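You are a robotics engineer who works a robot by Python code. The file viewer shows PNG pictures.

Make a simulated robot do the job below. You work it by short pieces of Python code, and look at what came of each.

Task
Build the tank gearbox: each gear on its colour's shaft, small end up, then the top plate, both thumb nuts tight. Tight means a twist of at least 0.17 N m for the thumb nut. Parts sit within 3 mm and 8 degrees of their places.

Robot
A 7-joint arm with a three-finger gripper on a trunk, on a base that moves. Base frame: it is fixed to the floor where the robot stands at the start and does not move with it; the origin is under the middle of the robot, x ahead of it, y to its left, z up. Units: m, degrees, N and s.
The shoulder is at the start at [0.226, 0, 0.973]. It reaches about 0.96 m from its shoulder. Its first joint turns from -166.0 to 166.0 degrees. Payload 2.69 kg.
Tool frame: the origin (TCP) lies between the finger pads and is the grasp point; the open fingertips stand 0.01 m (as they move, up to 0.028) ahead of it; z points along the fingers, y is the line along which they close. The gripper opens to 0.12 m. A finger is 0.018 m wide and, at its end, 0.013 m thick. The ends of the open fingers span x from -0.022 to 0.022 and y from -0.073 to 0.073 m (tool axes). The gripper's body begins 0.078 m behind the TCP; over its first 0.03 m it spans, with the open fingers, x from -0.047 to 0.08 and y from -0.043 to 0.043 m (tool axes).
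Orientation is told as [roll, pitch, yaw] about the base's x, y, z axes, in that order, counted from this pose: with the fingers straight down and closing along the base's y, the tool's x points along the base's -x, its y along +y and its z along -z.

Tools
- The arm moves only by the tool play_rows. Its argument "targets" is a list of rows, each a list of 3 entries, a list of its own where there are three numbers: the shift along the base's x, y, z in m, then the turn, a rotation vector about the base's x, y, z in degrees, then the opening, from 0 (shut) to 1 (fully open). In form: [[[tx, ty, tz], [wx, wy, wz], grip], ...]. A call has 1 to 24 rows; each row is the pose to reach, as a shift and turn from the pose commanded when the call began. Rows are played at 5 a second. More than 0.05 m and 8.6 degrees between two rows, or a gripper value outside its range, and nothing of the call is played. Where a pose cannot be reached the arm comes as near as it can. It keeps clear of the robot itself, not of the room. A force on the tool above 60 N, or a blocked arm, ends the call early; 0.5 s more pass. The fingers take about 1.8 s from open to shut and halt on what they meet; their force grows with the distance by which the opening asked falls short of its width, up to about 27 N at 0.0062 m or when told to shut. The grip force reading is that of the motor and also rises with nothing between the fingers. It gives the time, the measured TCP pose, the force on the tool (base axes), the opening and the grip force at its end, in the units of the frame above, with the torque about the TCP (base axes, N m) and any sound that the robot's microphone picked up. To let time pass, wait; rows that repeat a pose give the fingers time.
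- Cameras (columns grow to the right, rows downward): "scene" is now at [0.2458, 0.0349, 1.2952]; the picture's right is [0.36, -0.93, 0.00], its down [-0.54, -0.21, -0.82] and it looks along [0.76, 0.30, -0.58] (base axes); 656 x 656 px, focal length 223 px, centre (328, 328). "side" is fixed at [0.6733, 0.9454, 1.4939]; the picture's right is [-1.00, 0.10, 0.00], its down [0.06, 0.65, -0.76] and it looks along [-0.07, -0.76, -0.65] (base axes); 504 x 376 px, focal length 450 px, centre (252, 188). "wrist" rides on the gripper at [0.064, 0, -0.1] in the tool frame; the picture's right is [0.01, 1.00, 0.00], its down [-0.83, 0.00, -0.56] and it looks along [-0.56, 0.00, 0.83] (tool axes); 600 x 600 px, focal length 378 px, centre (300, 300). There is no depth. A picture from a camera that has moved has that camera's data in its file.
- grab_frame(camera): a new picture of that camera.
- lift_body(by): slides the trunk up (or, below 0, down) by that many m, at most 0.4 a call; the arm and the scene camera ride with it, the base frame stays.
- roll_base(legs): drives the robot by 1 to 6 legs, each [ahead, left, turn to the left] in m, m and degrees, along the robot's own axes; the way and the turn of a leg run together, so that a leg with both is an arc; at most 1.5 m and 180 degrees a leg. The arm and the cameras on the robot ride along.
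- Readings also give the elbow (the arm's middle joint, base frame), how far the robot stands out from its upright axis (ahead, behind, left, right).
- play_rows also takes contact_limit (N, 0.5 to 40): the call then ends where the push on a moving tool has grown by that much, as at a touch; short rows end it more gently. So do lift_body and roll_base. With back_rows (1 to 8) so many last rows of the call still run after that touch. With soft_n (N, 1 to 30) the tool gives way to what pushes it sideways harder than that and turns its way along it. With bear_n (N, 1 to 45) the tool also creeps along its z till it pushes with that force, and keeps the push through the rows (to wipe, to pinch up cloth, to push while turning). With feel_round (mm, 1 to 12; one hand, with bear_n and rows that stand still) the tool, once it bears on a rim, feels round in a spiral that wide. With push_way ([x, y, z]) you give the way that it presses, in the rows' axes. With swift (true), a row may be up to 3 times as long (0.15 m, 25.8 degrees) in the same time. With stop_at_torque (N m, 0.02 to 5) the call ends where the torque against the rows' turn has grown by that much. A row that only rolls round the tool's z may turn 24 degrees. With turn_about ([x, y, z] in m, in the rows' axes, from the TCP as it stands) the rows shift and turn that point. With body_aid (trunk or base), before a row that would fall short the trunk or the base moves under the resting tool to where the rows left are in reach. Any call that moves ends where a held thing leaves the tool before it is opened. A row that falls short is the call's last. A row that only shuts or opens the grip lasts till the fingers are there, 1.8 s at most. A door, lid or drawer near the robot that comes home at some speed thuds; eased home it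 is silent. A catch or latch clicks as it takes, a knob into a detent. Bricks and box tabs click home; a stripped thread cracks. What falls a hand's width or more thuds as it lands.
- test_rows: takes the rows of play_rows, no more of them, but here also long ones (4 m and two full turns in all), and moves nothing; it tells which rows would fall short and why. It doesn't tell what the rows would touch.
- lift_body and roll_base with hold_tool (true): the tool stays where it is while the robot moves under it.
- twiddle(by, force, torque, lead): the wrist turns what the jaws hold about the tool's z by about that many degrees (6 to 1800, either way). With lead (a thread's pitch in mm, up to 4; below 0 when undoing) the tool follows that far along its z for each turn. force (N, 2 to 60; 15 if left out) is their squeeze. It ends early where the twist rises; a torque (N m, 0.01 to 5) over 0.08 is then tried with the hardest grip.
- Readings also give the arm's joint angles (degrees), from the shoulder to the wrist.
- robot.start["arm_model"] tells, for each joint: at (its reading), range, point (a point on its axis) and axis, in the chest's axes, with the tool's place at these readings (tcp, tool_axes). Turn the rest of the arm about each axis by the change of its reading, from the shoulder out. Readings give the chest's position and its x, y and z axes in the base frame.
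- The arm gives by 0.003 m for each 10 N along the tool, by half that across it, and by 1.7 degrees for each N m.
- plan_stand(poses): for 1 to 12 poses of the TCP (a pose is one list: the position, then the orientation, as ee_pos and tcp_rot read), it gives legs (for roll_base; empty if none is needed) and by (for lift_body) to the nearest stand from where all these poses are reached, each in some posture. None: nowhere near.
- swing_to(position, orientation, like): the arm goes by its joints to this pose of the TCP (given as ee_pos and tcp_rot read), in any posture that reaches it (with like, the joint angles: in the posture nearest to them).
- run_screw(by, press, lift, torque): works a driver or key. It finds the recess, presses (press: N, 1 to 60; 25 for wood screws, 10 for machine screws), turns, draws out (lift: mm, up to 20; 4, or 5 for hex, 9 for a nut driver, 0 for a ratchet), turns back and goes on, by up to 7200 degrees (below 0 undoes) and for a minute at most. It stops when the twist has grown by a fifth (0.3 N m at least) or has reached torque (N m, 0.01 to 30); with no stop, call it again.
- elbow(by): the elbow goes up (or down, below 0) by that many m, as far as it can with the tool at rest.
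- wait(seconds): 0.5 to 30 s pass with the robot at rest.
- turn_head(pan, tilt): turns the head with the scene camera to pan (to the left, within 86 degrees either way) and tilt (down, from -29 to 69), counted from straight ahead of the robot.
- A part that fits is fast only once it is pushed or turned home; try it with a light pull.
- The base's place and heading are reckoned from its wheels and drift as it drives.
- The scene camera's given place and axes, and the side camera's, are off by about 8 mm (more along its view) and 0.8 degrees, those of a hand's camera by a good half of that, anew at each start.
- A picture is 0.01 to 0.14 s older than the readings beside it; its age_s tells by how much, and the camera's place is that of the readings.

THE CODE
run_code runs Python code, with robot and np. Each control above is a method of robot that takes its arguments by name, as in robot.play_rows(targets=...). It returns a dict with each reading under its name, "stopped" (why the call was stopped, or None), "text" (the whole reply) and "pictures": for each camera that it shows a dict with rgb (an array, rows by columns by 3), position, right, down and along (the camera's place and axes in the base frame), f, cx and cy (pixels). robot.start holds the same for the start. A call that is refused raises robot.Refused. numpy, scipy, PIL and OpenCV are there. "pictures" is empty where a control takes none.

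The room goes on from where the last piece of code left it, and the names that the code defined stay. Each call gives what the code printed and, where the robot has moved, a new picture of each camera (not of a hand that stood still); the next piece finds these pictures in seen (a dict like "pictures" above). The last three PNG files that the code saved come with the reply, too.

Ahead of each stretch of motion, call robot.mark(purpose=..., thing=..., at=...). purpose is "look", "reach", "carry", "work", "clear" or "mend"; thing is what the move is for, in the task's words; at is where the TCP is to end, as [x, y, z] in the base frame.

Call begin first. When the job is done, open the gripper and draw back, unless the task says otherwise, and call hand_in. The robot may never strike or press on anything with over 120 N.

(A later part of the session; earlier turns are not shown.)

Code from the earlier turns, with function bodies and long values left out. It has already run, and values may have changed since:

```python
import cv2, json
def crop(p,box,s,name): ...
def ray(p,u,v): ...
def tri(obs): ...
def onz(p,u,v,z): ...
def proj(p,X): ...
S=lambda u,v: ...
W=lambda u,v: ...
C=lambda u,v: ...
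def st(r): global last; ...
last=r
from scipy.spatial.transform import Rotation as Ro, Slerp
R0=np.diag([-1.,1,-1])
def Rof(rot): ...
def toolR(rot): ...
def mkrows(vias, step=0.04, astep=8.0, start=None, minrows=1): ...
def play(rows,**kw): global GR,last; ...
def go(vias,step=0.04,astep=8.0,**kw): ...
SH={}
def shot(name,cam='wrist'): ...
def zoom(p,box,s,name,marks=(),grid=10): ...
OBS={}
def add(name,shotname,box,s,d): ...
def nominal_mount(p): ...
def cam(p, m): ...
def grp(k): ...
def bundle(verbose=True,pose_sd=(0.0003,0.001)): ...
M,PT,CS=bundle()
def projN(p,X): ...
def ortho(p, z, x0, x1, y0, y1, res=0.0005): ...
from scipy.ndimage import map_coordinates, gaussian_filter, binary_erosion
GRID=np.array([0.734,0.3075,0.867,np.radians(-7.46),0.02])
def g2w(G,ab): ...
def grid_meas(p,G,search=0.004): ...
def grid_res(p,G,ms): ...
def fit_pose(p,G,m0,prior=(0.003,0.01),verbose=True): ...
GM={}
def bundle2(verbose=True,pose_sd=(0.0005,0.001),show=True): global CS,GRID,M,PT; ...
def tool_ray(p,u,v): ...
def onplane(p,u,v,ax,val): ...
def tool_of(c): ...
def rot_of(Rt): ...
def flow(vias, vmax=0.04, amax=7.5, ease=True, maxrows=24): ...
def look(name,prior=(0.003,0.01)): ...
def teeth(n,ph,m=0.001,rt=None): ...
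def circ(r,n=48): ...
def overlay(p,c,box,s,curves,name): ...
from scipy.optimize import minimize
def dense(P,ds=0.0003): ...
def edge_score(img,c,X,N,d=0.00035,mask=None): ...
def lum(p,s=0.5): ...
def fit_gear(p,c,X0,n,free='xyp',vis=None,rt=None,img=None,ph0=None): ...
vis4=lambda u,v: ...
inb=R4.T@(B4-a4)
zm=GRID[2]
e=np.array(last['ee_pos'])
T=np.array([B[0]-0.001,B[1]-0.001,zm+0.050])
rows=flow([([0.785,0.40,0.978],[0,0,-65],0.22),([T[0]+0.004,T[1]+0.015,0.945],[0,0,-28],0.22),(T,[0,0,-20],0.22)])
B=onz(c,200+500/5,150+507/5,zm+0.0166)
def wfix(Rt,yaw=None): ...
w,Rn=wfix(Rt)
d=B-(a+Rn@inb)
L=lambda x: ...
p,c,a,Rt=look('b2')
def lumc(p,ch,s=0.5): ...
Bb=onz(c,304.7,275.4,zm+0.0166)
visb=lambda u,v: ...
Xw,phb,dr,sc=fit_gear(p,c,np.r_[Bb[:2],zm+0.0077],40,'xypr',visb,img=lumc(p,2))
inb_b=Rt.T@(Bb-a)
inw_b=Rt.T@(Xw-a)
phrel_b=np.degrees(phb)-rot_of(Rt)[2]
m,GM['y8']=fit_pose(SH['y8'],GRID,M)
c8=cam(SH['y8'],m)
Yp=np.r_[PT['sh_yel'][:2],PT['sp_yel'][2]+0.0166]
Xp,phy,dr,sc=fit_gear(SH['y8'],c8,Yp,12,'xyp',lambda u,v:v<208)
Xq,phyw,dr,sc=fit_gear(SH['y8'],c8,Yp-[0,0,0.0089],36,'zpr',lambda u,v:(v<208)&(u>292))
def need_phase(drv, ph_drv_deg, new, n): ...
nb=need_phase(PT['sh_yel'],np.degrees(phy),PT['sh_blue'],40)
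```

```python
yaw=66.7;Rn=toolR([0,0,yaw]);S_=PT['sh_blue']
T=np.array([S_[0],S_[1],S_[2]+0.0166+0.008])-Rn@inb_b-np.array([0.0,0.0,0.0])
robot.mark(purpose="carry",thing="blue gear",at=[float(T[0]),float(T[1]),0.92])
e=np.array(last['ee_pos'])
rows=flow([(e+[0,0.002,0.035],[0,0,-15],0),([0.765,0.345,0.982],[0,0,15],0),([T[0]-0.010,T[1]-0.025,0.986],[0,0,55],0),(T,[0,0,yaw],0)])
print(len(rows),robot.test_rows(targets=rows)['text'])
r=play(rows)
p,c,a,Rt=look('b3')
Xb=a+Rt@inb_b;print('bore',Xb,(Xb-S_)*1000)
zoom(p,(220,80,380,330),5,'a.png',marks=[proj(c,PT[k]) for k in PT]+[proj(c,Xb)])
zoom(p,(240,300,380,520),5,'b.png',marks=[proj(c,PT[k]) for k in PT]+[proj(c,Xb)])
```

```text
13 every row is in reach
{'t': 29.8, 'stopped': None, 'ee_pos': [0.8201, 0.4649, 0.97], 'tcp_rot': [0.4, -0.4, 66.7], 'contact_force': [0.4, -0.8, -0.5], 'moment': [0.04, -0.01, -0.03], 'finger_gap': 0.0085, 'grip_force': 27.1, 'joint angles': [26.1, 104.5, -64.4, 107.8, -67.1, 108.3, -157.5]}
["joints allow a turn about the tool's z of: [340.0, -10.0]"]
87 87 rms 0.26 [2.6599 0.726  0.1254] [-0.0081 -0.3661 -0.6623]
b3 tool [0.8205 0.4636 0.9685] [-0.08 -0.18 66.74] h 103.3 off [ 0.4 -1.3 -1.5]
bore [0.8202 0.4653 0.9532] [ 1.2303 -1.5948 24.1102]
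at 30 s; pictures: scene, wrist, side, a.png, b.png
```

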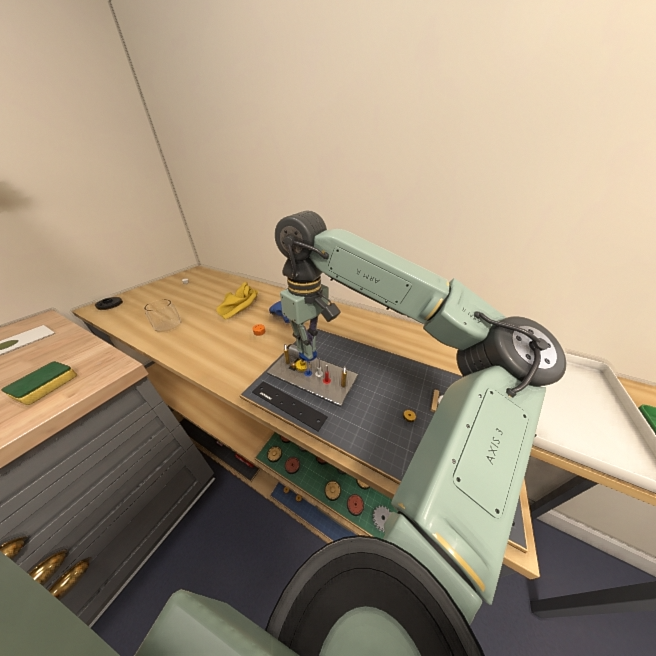

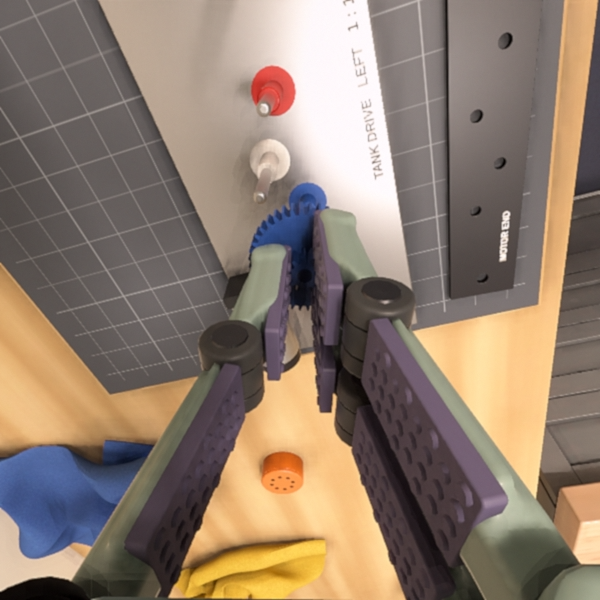

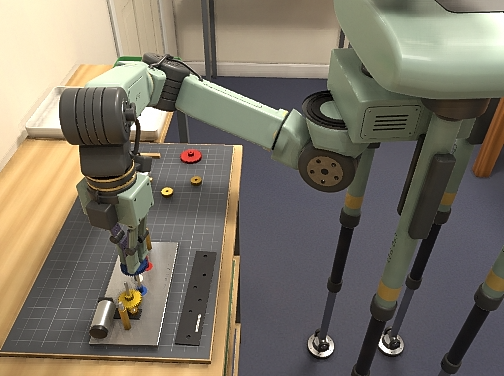

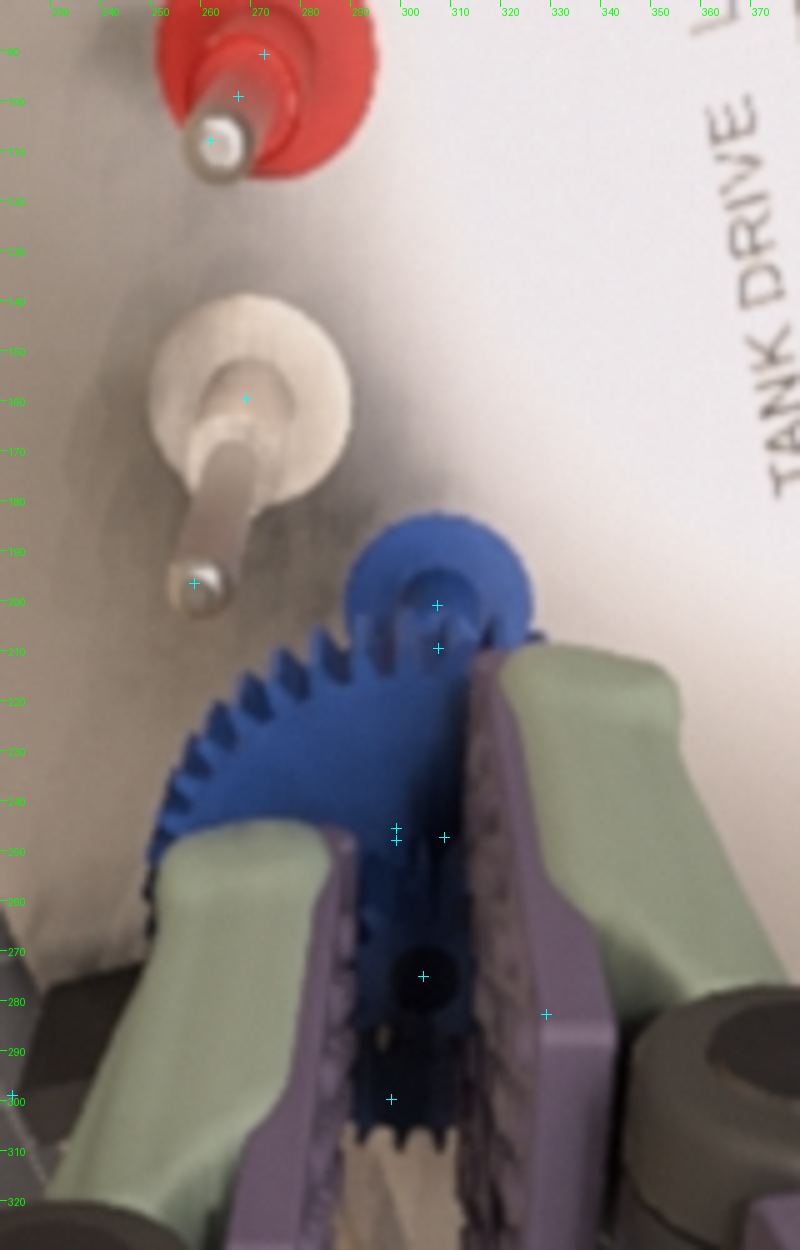

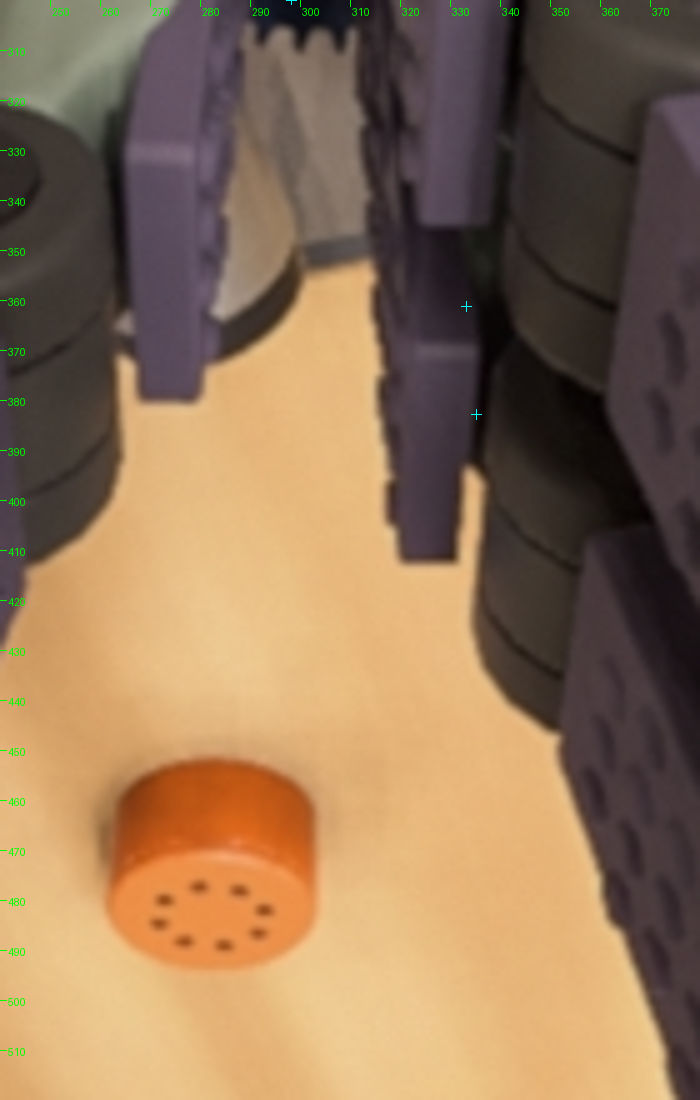

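```python
add(0,'b3',(220,80),5,{'sh_red':(219,147),'sh_white':(200,588),'r_white':(250,401),'r_blue':(440,606)})
def blob(p,uv,rad,dark=True):
    g=p['rgb'].astype(float).mean(2);yy,xx=np.mgrid[:600,:600]+.5
    for _ in range(3):
        d=np.hypot(xx-uv[0],yy-uv[1]);bg=np.median(g[(d>rad)&(d<rad+3)]);w=(abs(g-bg)>0.18*bg)&(d<rad)
        w=cv2.morphologyEx(w.astype(np.uint8),cv2.MORPH_CLOSE,np.ones((5,5),np.uint8))>0
        uv=(xx[w].mean(),yy[w].mean())
    return uv
hs={k:blob(p,proj(c,PT[k]),12) for k in('h2','h3','h4','h5','h6')}
zoom(p,(440,20,540,300),4,'a.png',marks=list(hs.values()))
for k,v in hs.items(): print(k,np.array(v)-proj(c,PT[k]))
bundle2(pose_sd=(0.0012,0.0015))
def rebase(name):
    c=CS[name];return (SH[name],c,*tool_of(c))
```

```text
h2 [-0.2166  0.8449]
h3 [-0.139   0.5926]
h4 [0.0712 0.503 ]
h5 [0.541  0.5792]
h6 [0.5721 0.9232]
w1 grid rms 0.225; g1 grid rms 0.249; p1 grid rms 0.3; y1 grid rms 0.277; y2 grid rms 0.272; y3 grid rms 0.338; y4 grid rms 0.308; y5 grid rms 0.28; y6 grid rms 0.284; y7 grid rms 0.302; b1 grid rms 0.312; b2 grid rms 0.349; y8 grid rms 0.268; b3 grid rms 0.276; 
mount [ 3.0159 -0.0015  0.1258] [-0.183  -0.0454 -0.5779] sd [0.4693 0.4793 3.9926] [0.0291 0.0691 0.0991] rms 0.3864837651104252
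grid [0.7319 0.3092 0.8656] -6.7146260561013795 19.848427202046874
b1 [ 0.28 -0.83  0.27] [-0.1   0.14 -0.05]
b2 [-0.68 -0.52  0.35] [-0.13  0.08 -0.02]
b3 [0.15 0.86 0.28] [ 0.06 -0.08 -0.12]
g1 [0.49 1.13 1.43] [-0.13  0.01 -0.01]
p1 [-0.23 -0.17 -0.61] [0.12 0.08 0.  ]
w1 [-1.06 -0.79  0.57] [-0.01  0.03  0.08]
y1 [-0.61  0.14 -0.54] [-0.05 -0.04 -0.02]
y2 [-0.99  0.07  0.77] [ 0.09 -0.   -0.02]
y3 [ 0.45 -0.62 -0.85] [ 0.15 -0.07 -0.12]
y4 [ 0.18 -0.23  0.51] [0.11 0.03 0.1 ]
y5 [0.49 0.11 0.13] [-0.03  0.03  0.01]
y6 [ 0.73  0.66 -1.16] [-0.01 -0.07  0.08]
y7 [1.1  0.08 0.46] [-0.01 -0.11 -0.04]
y8 [-0.09  0.18 -1.94] [-0.04 -0.02  0.1 ]
studR [0.8134 0.3713 0.939 ] 73.4
r_red [0.8131 0.4142 0.8751] 9.5
sp_red [0.8131 0.4142 0.9058] 40.2
sh_red [0.8131 0.4142 0.9294] 63.9
r_white [0.8273 0.4406 0.8751] 9.5
sh_white [0.8273 0.4406 0.9294] 63.9
soR [0.8134 0.3713 0.924 ] 58.4
bc3 [0.8633 0.3492 0.8751] 9.5
r_blue [0.8178 0.4671 0.8751] 9.5
sp_blue [0.8178 0.4671 0.8875] 21.9
sh_blue [0.8178 0.4671 0.9294] 63.9
r_yel [0.8318 0.4892 0.8751] 9.5
sp_yel [0.8318 0.4892 0.8781] 12.5
sh_yel [0.8318 0.4892 0.9294] 63.9
pin [0.8228 0.5114 0.8871] 21.5
studL [0.8314 0.5347 0.939 ] 73.4
soL [0.8314 0.5347 0.924 ] 58.4
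brk1 [0.878  0.4923 0.8983] 32.7
bc2 [0.7828 0.5684 0.8751] 9.5
h2 [0.7127 0.4357 0.8693] 3.7
h3 [0.7284 0.4613 0.8693] 3.7
h4 [0.7205 0.4882 0.8693] 3.7
h5 [0.7355 0.5094 0.8693] 3.7
h6 [0.7379 0.555  0.8693] 3.7
h1 [0.7106 0.3928 0.8693] 3.7
bc1 [0.7607 0.3611 0.8751] 9.5
nA [0.7293 0.1821 0.8789] 13.3
nB [0.7893 0.216  0.8795] 14.0
gr [0.7423 0.0841 0.8818] 16.2
gy2 [0.7609 0.1404 0.8821] 16.5
gw [0.8536 0.1386 0.8857] 20.2
big {}
at 30 s; pictures: a.png
```

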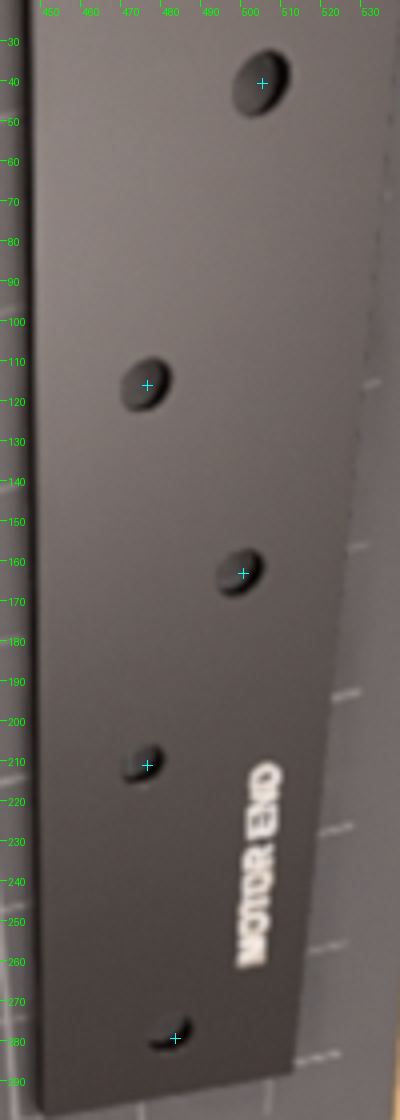

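```python
zm=GRID[2];HG=0.0165
p2,c2,a2,R2=rebase('b2');Bb=onz(c2,304.7,275.4,zm+HG);inb_b=R2.T@(Bb-a2);nrm=R2.T@[0,0,1];print(inb_b,nrm)
p,c,a,Rt=rebase('b3');S_=PT['sh_blue']
print('tilt of gear',np.degrees(Rt@nrm)[:2],rot_of(Rt))
def level_w(Rt,nrm,dyaw=0,gain=1.0):
    n=Rt@nrm;w=np.degrees(np.cross(n,[0,0,1]))*gain;w[2]=dyaw;return w
w=level_w(Rt,nrm,0,0.7);Rn=Ro.from_rotvec(w,degrees=True).as_matrix()@Rt
und=inb_b-nrm*HG
d=S_-(a+Rn@und);print(d,w)
rows=[[L([d[0],d[1],-z]),L(w),0.0] for z in(0.002,0.004,0.006,0.008,0.010,0.013,0.016,0.020)]
r=play(rows,contact_limit=4)
p,c,a,Rt=look('b4')
Xb=a+Rt@inb_b;print('under',(a+Rt@und-S_)*1000)
zoom(p,(240,140,360,310),6,'a.png',marks=[proj(c,PT[k]) for k in PT]+[proj(c,Xb)])
```

```text
[-0.0012  0.0009  0.0149] [ 0.0059  0.0012 -1.    ]
tilt of gear [-0.2188 -0.5915] [ 0.0998 -0.2938 66.9043]
[-0.0016  0.002  -0.0075] [-0.414   0.1532  0.    ]
{'t': 31.7, 'stopped': None, 'ee_pos': [0.8184, 0.4674, 0.9496], 'tcp_rot': [-0.1, -0.1, 66.6], 'contact_force': [-0.7, -0.3, -0.4], 'moment': [-0.03, -0.01, -0.04], 'finger_gap': 0.0085, 'grip_force': 27.1, 'joint angles': [27.6, 106.8, -68.5, 109.8, -66.4, 103.5, -158.1]}
["joints allow a turn about the tool's z of: [340.0, -10.0]"]
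79 78 rms 0.258 [ 1.0067 -0.6367  0.6283] [-0.0335 -0.3233 -0.5858]
b4 tool [0.8178 0.466  0.9482] [-0.36  0.07 66.82] h 82.6 off [-0.6 -1.4 -1.4]
under [ -0.0986   0.2785 -12.6416]
at 32 s; pictures: scene, wrist, side, a.png
```

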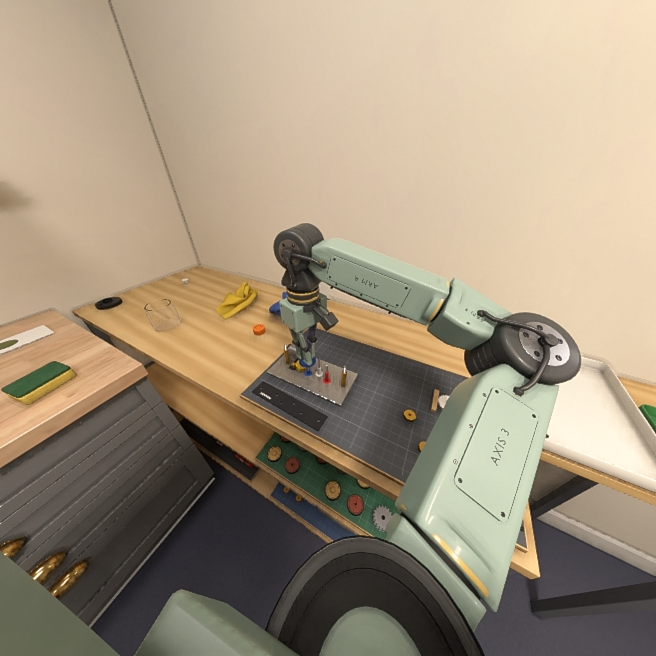

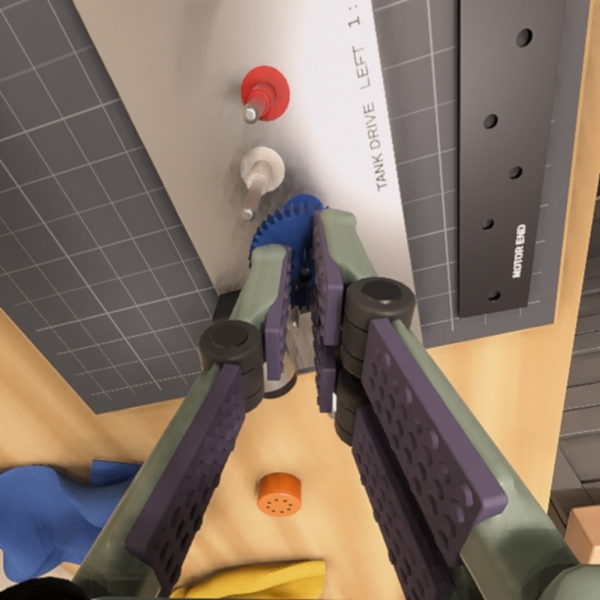

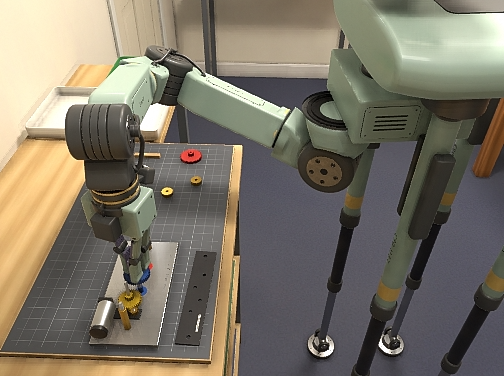

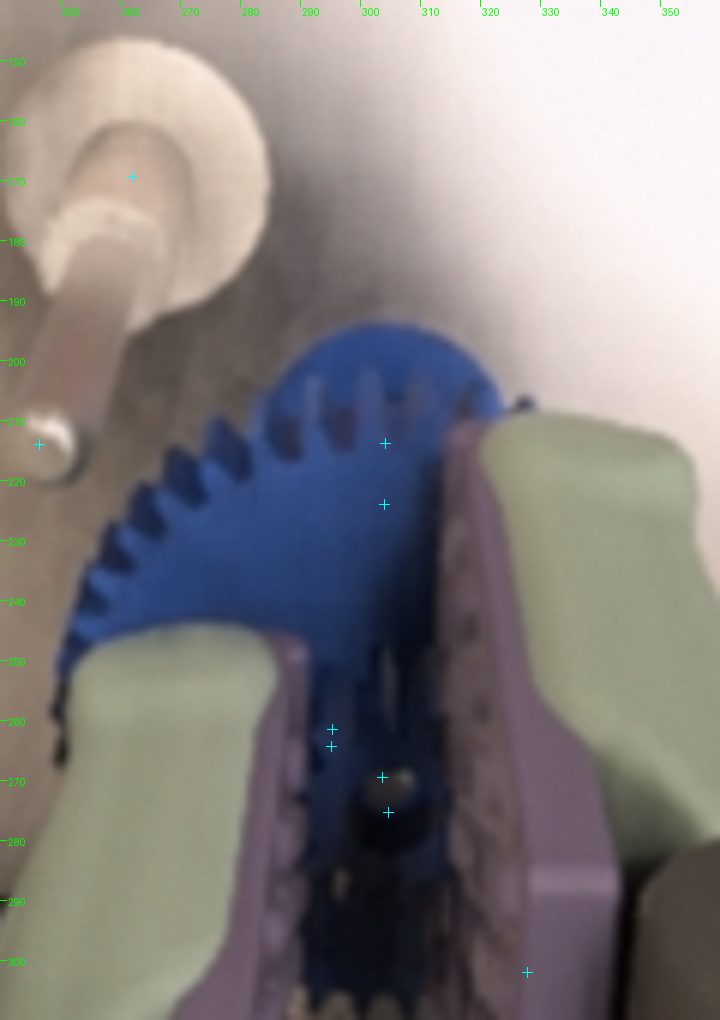

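```python
rows=[[[0,0,-z],[0,0,0],0.0] for z in(0.005,0.010,0.015,0.018,0.021,0.023,0.025,0.027,0.029,0.031,0.0325)]
r=play(rows,contact_limit=5)
p,c,a,Rt=look('b5')
U=a+Rt@und;print('under',(U-S_)*1000,'over mat',(U[2]-zm)*1000)
zoom(p,(220,140,380,380),5,'a.png',marks=[proj(c,PT[k]) for k in PT]+[proj(c,a+Rt@inb_b)])
```

```text
{'t': 33.1, 'stopped': "stopped in row 4: the force on the tool changed by as much as was asked; the commanded pose now lies on the row's line, as far along as the tool got", 'ee_pos': [0.8191, 0.4654, 0.9366], 'tcp_rot': [-0.1, -0.1, 66.6], 'contact_force': [1.4, 0.1, -0.4], 'moment': [0.01, -0.06, 0.04], 'finger_gap': 0.0085, 'grip_force': 27.2, 'joint angles': [27.8, 105.8, -69.5, 111.0, -67.6, 102.5, -157.8]}
["joints allow a turn about the tool's z of: [330.0, -10.0]", "stopped in row 4: the force on the tool changed by as much as was asked; the commanded pose now lies on the row's line, as far along as the tool got"]
72 70 rms 0.259 [ 1.7581  1.3415 -0.4376] [-0.0961 -0.3434 -0.4989]
b5 tool [0.8178 0.4661 0.9353] [-0.37  0.06 66.83] h 69.7 off [-1.3  0.7 -1.3]
under [ -0.0865   0.393  -25.5657] over mat 38.302765358194215
at 33 s; pictures: scene, wrist, side, a.png
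```

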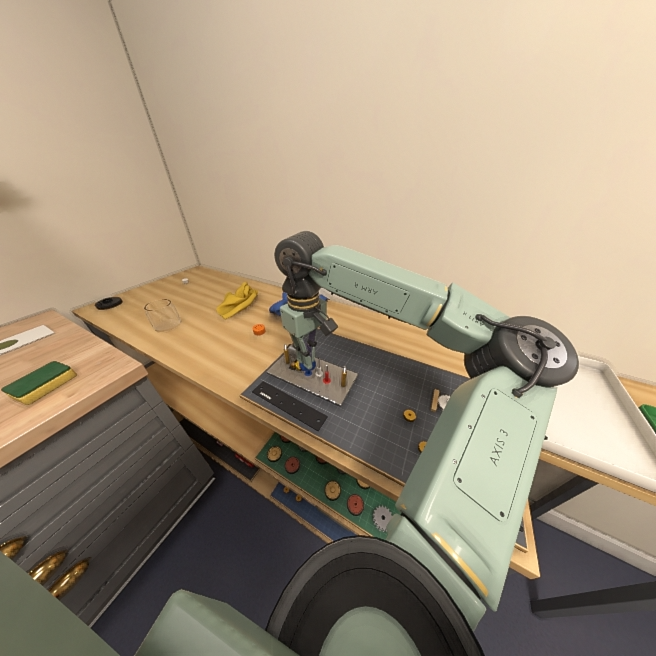

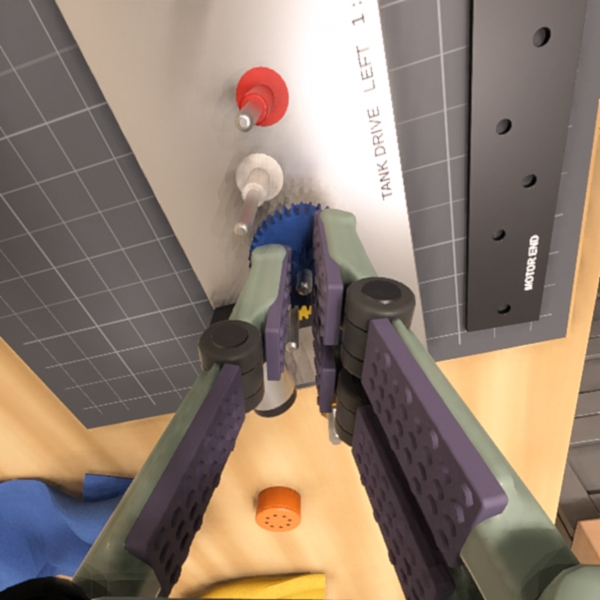

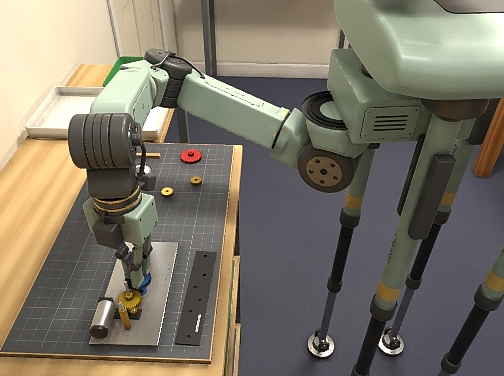

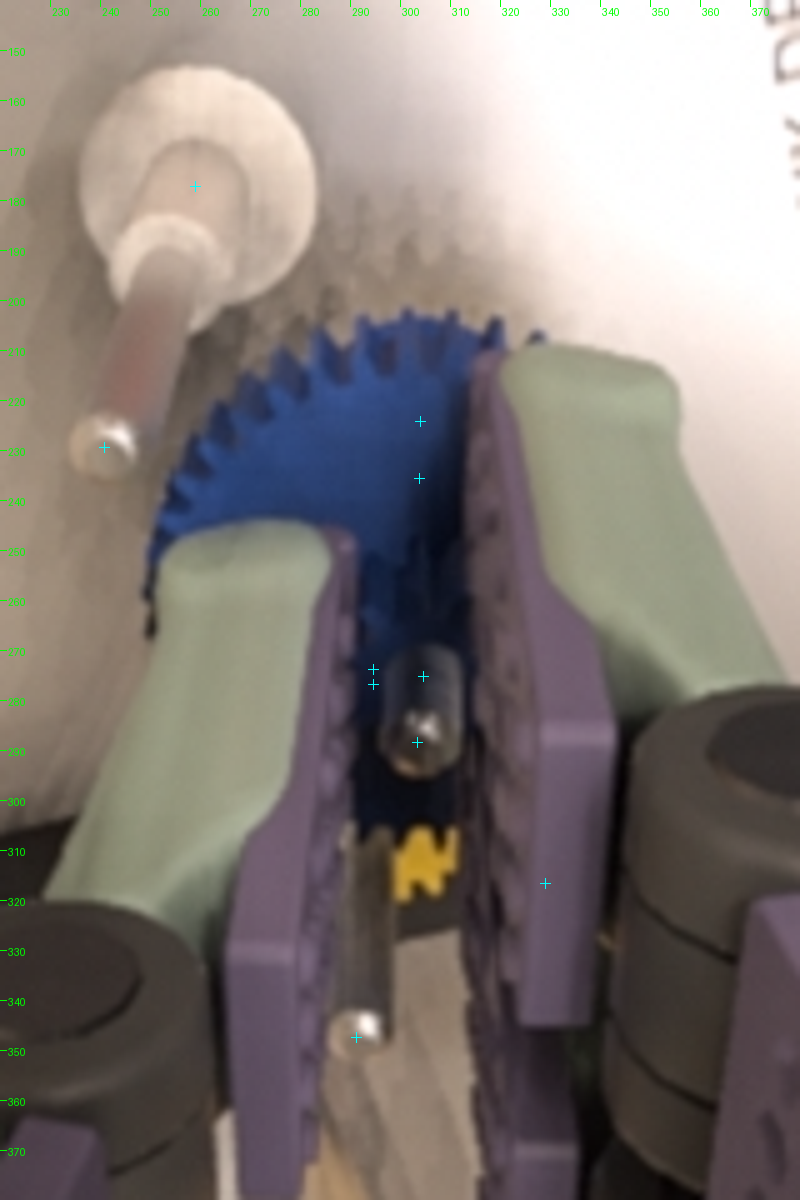

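```python
rows=[[[0.0002,-0.0002,-z],[0,0,0],0.0] for z in(0.001,0.003,0.005,0.007,0.009,0.011,0.013,0.015,0.0165,0.018,0.019)]
r=play(rows,contact_limit=7)
p,c,a,Rt=look('b6')
U=a+Rt@und;print('under',(U-S_)*1000,'over mat',(U[2]-zm)*1000)
zoom(p,(220,140,380,380),5,'a.png',marks=[proj(c,PT[k]) for k in PT]+[proj(c,a+Rt@inb_b)])
```

```text
{'t': 35.5, 'stopped': None, 'ee_pos': [0.8183, 0.4679, 0.9212], 'tcp_rot': [-0.1, -0.1, 66.6], 'contact_force': [1.3, 1.1, 5.9], 'moment': [0.0, 0.0, -0.02], 'finger_gap': 0.0085, 'grip_force': 27.4, 'joint angles': [28.0, 104.5, -70.9, 112.3, -69.0, 101.4, -157.5]}
["joints allow a turn about the tool's z of: [330.0, -20.0]"]
67 66 rms 0.27 [2.6327 0.1052 0.1178] [-0.0655 -0.3079 -0.7197]
b6 tool [0.818  0.4657 0.9198] [-0.38  0.01 66.81] h 54.2 off [-0.3 -2.2 -1.4]
under [  0.0903   0.0836 -41.0637] over mat 22.80475509980573
at 36 s; pictures: scene, wrist, side, a.png
```

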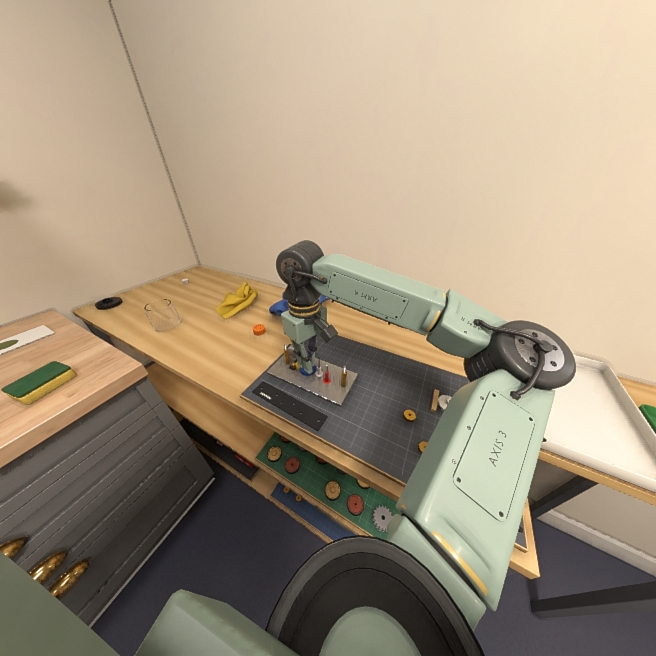

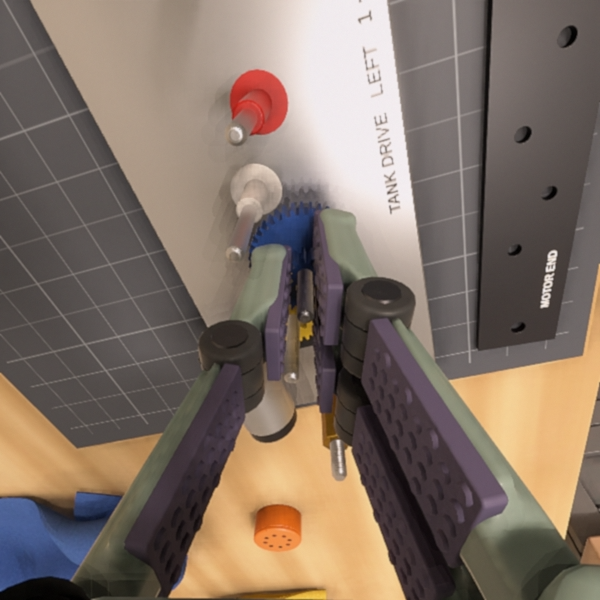

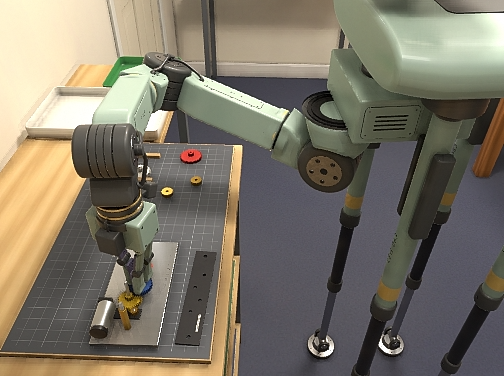

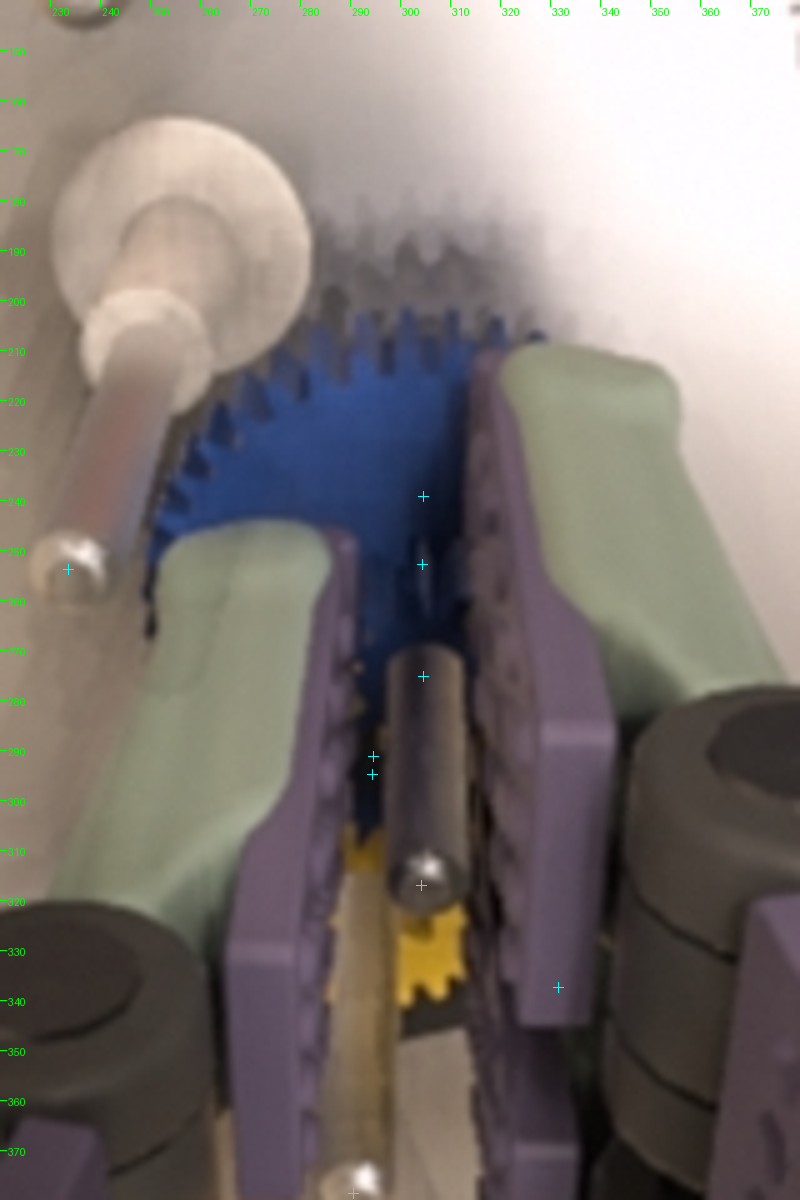

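```python
def fit_tilt(views,X0,n,hw=0.008,x0=None):
    # X0: centre of the pinion's top; params: xyz, tilt x, tilt y, phase
    P,N=dense(teeth(n,0));P=P*(1+0.4/(n*.5))
    Cb,Nb=dense(circ(0.0027));
    def pose(v): return X0+v[:3]*0.001,(Ro.from_rotvec([v[3]/20,v[4]/20,0])*Ro.from_euler('z',v[5]/(n*.5))).as_matrix()
    def f(v):
        X,R=pose(v);s=0
        for p,c,img,vis in views:
            W_=(P-[0,0,HG-hw])@R.T+X;uv=projN(c,W_);mk=vis(uv[:,0],uv[:,1])
            s+=edge_score(img,c,W_,N@R.T,mask=mk)/len(P)
            s-=0.3*edge_score(img,c,Cb@R.T+X,Nb@R.T)/len(Cb)
        return -s
    best=None
    for st_ in x0:
        s=minimize(f,st_,method='Nelder-Mead',options=dict(initial_simplex=np.vstack([st_,st_+0.4*np.eye(6)]),xatol=0.01,fatol=1e-4,maxfev=1500))
        if best is None or s.fun<best.fun:best=s
    return (*pose(best.x),best.fun,best.x)
views=[(SH[s],CS[s],lum(SH[s]),vis) for s,vis in(('p1',lambda u,v:u>0),('y1',lambda u,v:~((u<460)&(v>275))),('y2',lambda u,v:u<597),('y3',lambda u,v:u<597))]
x0=[np.array([0,0,0,tx,ty,ph]) for tx,ty in((3.5,0.4),(2.5,0.3)) for ph in(0,0.8,1.6,2.4)]
XW,RW,sc,v=fit_tilt(views,PT['gw'],44,x0=x0);print(XW,(XW[2]-zm)*1000,RW[:,2],np.degrees(np.arccos(RW[2,2])),sc,v)
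def gear_curves(X,R,n,php=0):
    return [((teeth(n,0)-[0,0,HG-0.008])@R.T+X,(255,0,0)),((teeth(n,0)-[0,0,HG])@R.T+X,(0,255,255)),(circ(0.0027)@R.T+X,(0,255,0))]
overlay(SH['y1'],CS['y1'],(400,190,570,330),7,gear_curves(XW,RW,44),'a.png')
overlay(SH['y3'],CS['y3'],(470,130,600,320),6,gear_curves(XW,RW,44),'b.png')
overlay(SH['p1'],CS['p1'],(335,295,440,390),9,gear_curves(XW,RW,44),'c.png')
print('lowest',(((teeth(44,0)-[0,0,HG])@RW.T+XW)[:,2].min()-zm)*1000,(((teeth(44,0)-[0,0,HG])@RW.T+XW)[:,2].max()-zm)*1000)
```

```text
[0.8549 0.1361 0.8825] 16.9765133241917 [ 0.0034 -0.0048  1.    ] 0.3347214488278 -1.4740671775885041 [ 1.3261 -2.4646 -3.1763  0.0954  0.0675  0.9573]
lowest 0.34244154971085905 0.6111482233112087
at 36 s; pictures: a.png, b.png, c.png
```

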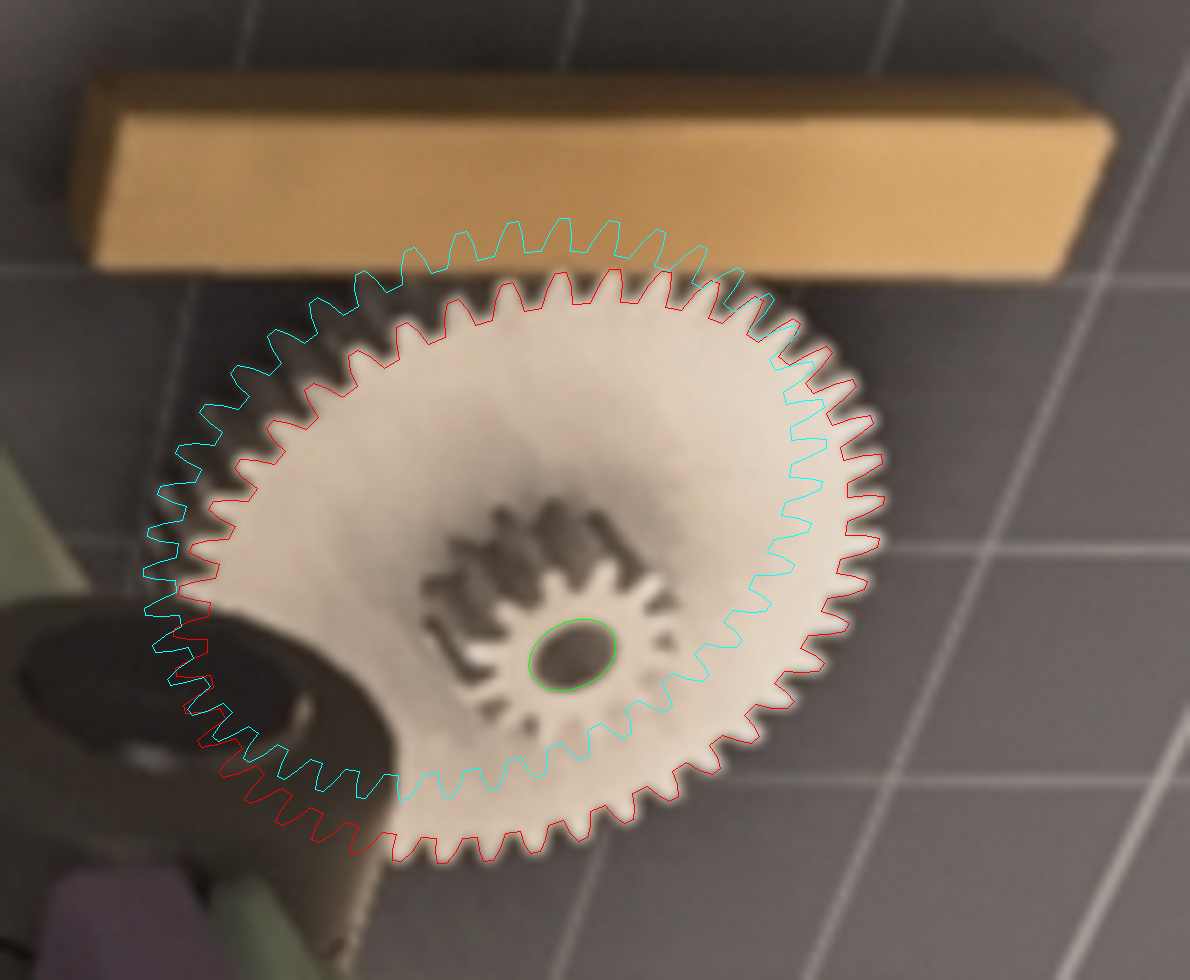

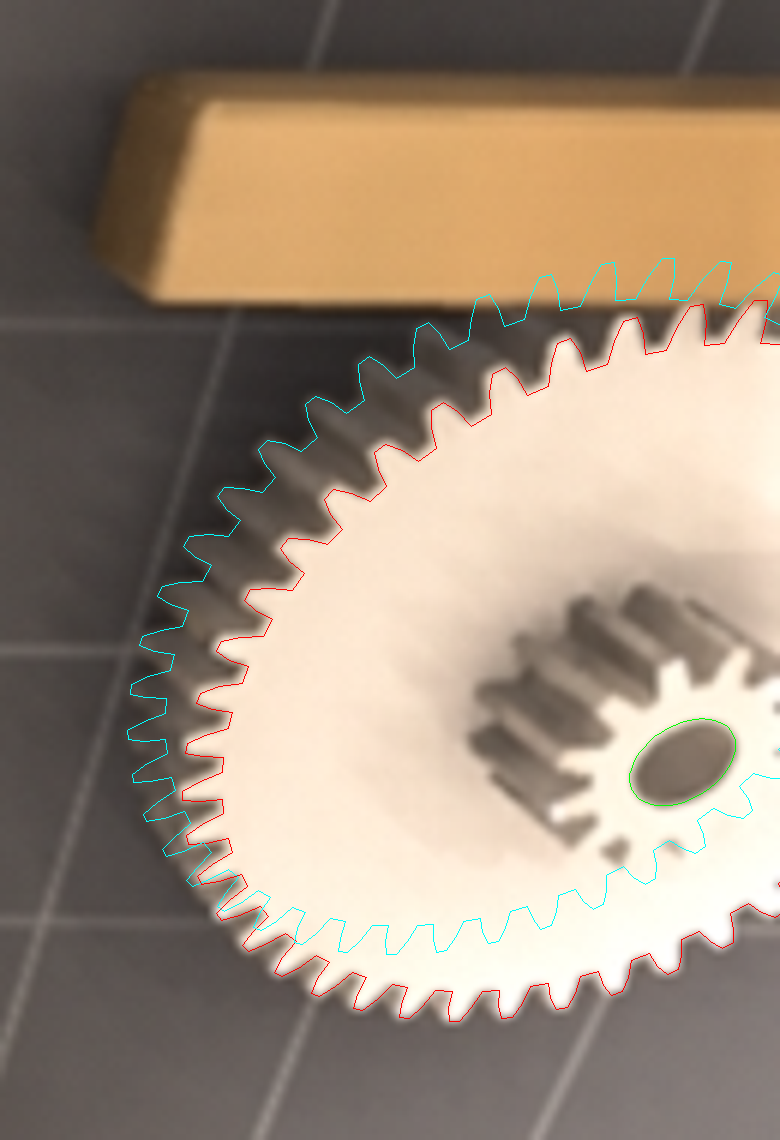

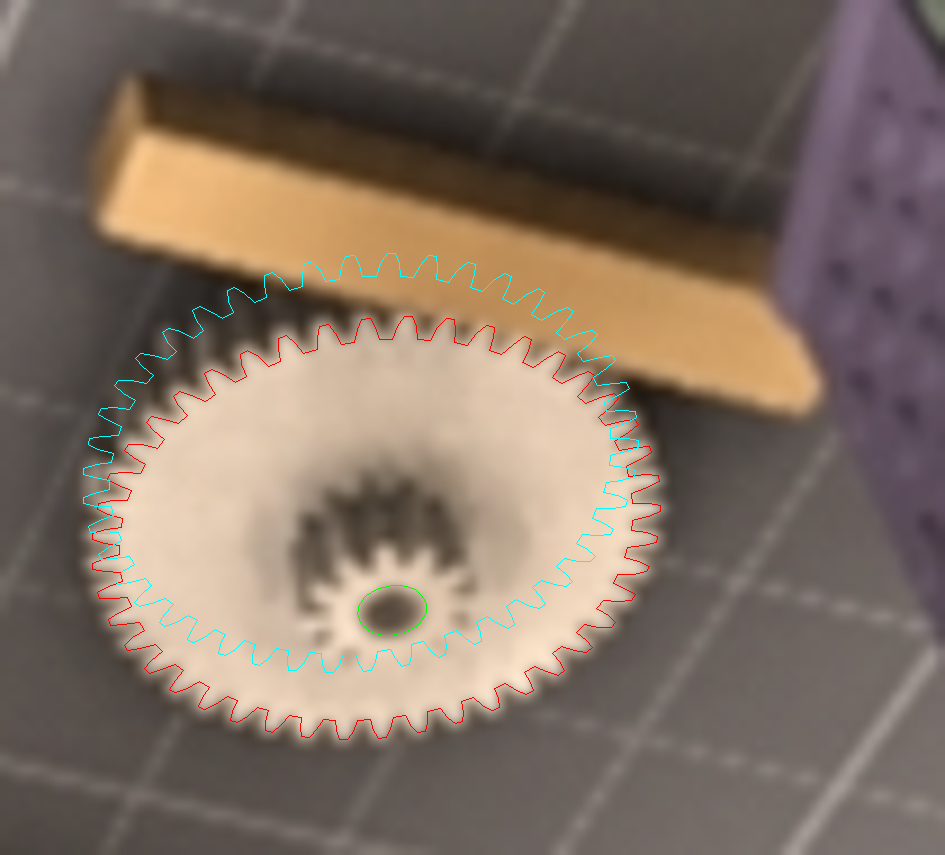

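```python
bar,_=tri([(CS['y1'],400+122/7,190+117/7),(CS['y3'],470+207/6,130+103/6),(CS['p1'],335+141/9,295+130/9)]);print('bar h',(bar[2]-zm)*1000,_)
_,phw,_,sc=fit_gear(SH['y1'],CS['y1'],XW,12,'p',lambda u,v:v<284);print('white pinion phase',np.degrees(phw),sc)
yw=(np.degrees(phw)+15)%30-15-30; print(yw)
e=np.array(last['ee_pos'])
robot.mark(purpose="clear",thing="blue gear",at=[float(e[0]),float(e[1]),float(e[2]+0.058)])
r=play([[[0,0,0.0015],[0,0,0],0.14],[[0,0,0.012],[0,0,0],0.14],[[0,0,0.038],[0,0,0],0.14],[[0,0,0.059],[0,0,0],0.14]])
p=shot('b7');zoom(p,(220,120,380,340),5,'b.png')
T=np.array([XW[0]-0.0005,XW[1]-0.001,zm+0.050])
robot.mark(purpose="reach",thing="white gear",at=[float(T[0]),float(T[1]),0.897])
rows=flow([([0.83,0.33,0.982],[0,0,25],0.22),([T[0]-0.002,T[1]+0.02,0.945],[0,0,yw+7],0.22),(T,[0,0,yw],0.22)])
print(len(rows),robot.test_rows(targets=rows)['text'])
r=play(rows)
p,c,a,Rt=look('wh1')
zoom(p,(200,150,400,350),5,'a.png',marks=[proj(c,XW),proj(c,[a[0],a[1],XW[2]])])
```

```text
bar h 9.985391702792445 [0.2, 0.1, 0.2]
white pinion phase 20.436312718188123 0.290242337058846
-39.56368728181188
{'t': 36.8, 'stopped': None, 'ee_pos': [0.8187, 0.4663, 0.9771], 'tcp_rot': [0.1, 0.1, 66.6], 'contact_force': [-0.6, 0.1, 0.7], 'moment': [0.03, -0.02, 0.0], 'finger_gap': 0.0164, 'grip_force': 0.1, 'joint angles': [26.7, 108.5, -66.1, 106.6, -64.3, 106.2, -158.8]}
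["joints allow a turn about the tool's z of: [340.0, -10.0]"]
16 every row is in reach
{'t': 40.4, 'stopped': None, 'ee_pos': [0.853, 0.1354, 0.9147], 'tcp_rot': [-0.1, -0.1, -39.5], 'contact_force': [-0.2, 0.1, 0.2], 'moment': [-0.04, 0.0, 0.01], 'finger_gap': 0.026, 'grip_force': 0.1, 'joint angles': [77.2, 106.5, -72.1, 114.9, -67.4, 98.6, -98.2]}
["joints allow a turn about the tool's z of: [50.0, -80.0]"]
94 79 rms 0.338 [ 2.4693 -1.4721  1.038 ] [-0.383   0.0837 -0.4835]
wh1 tool [0.8528 0.1364 0.9136] [ -0.    -0.37 -39.25] h 48.0 off [-0.2  1.  -1.1]
at 40 s; pictures: scene, wrist, side, b.png, a.png
```

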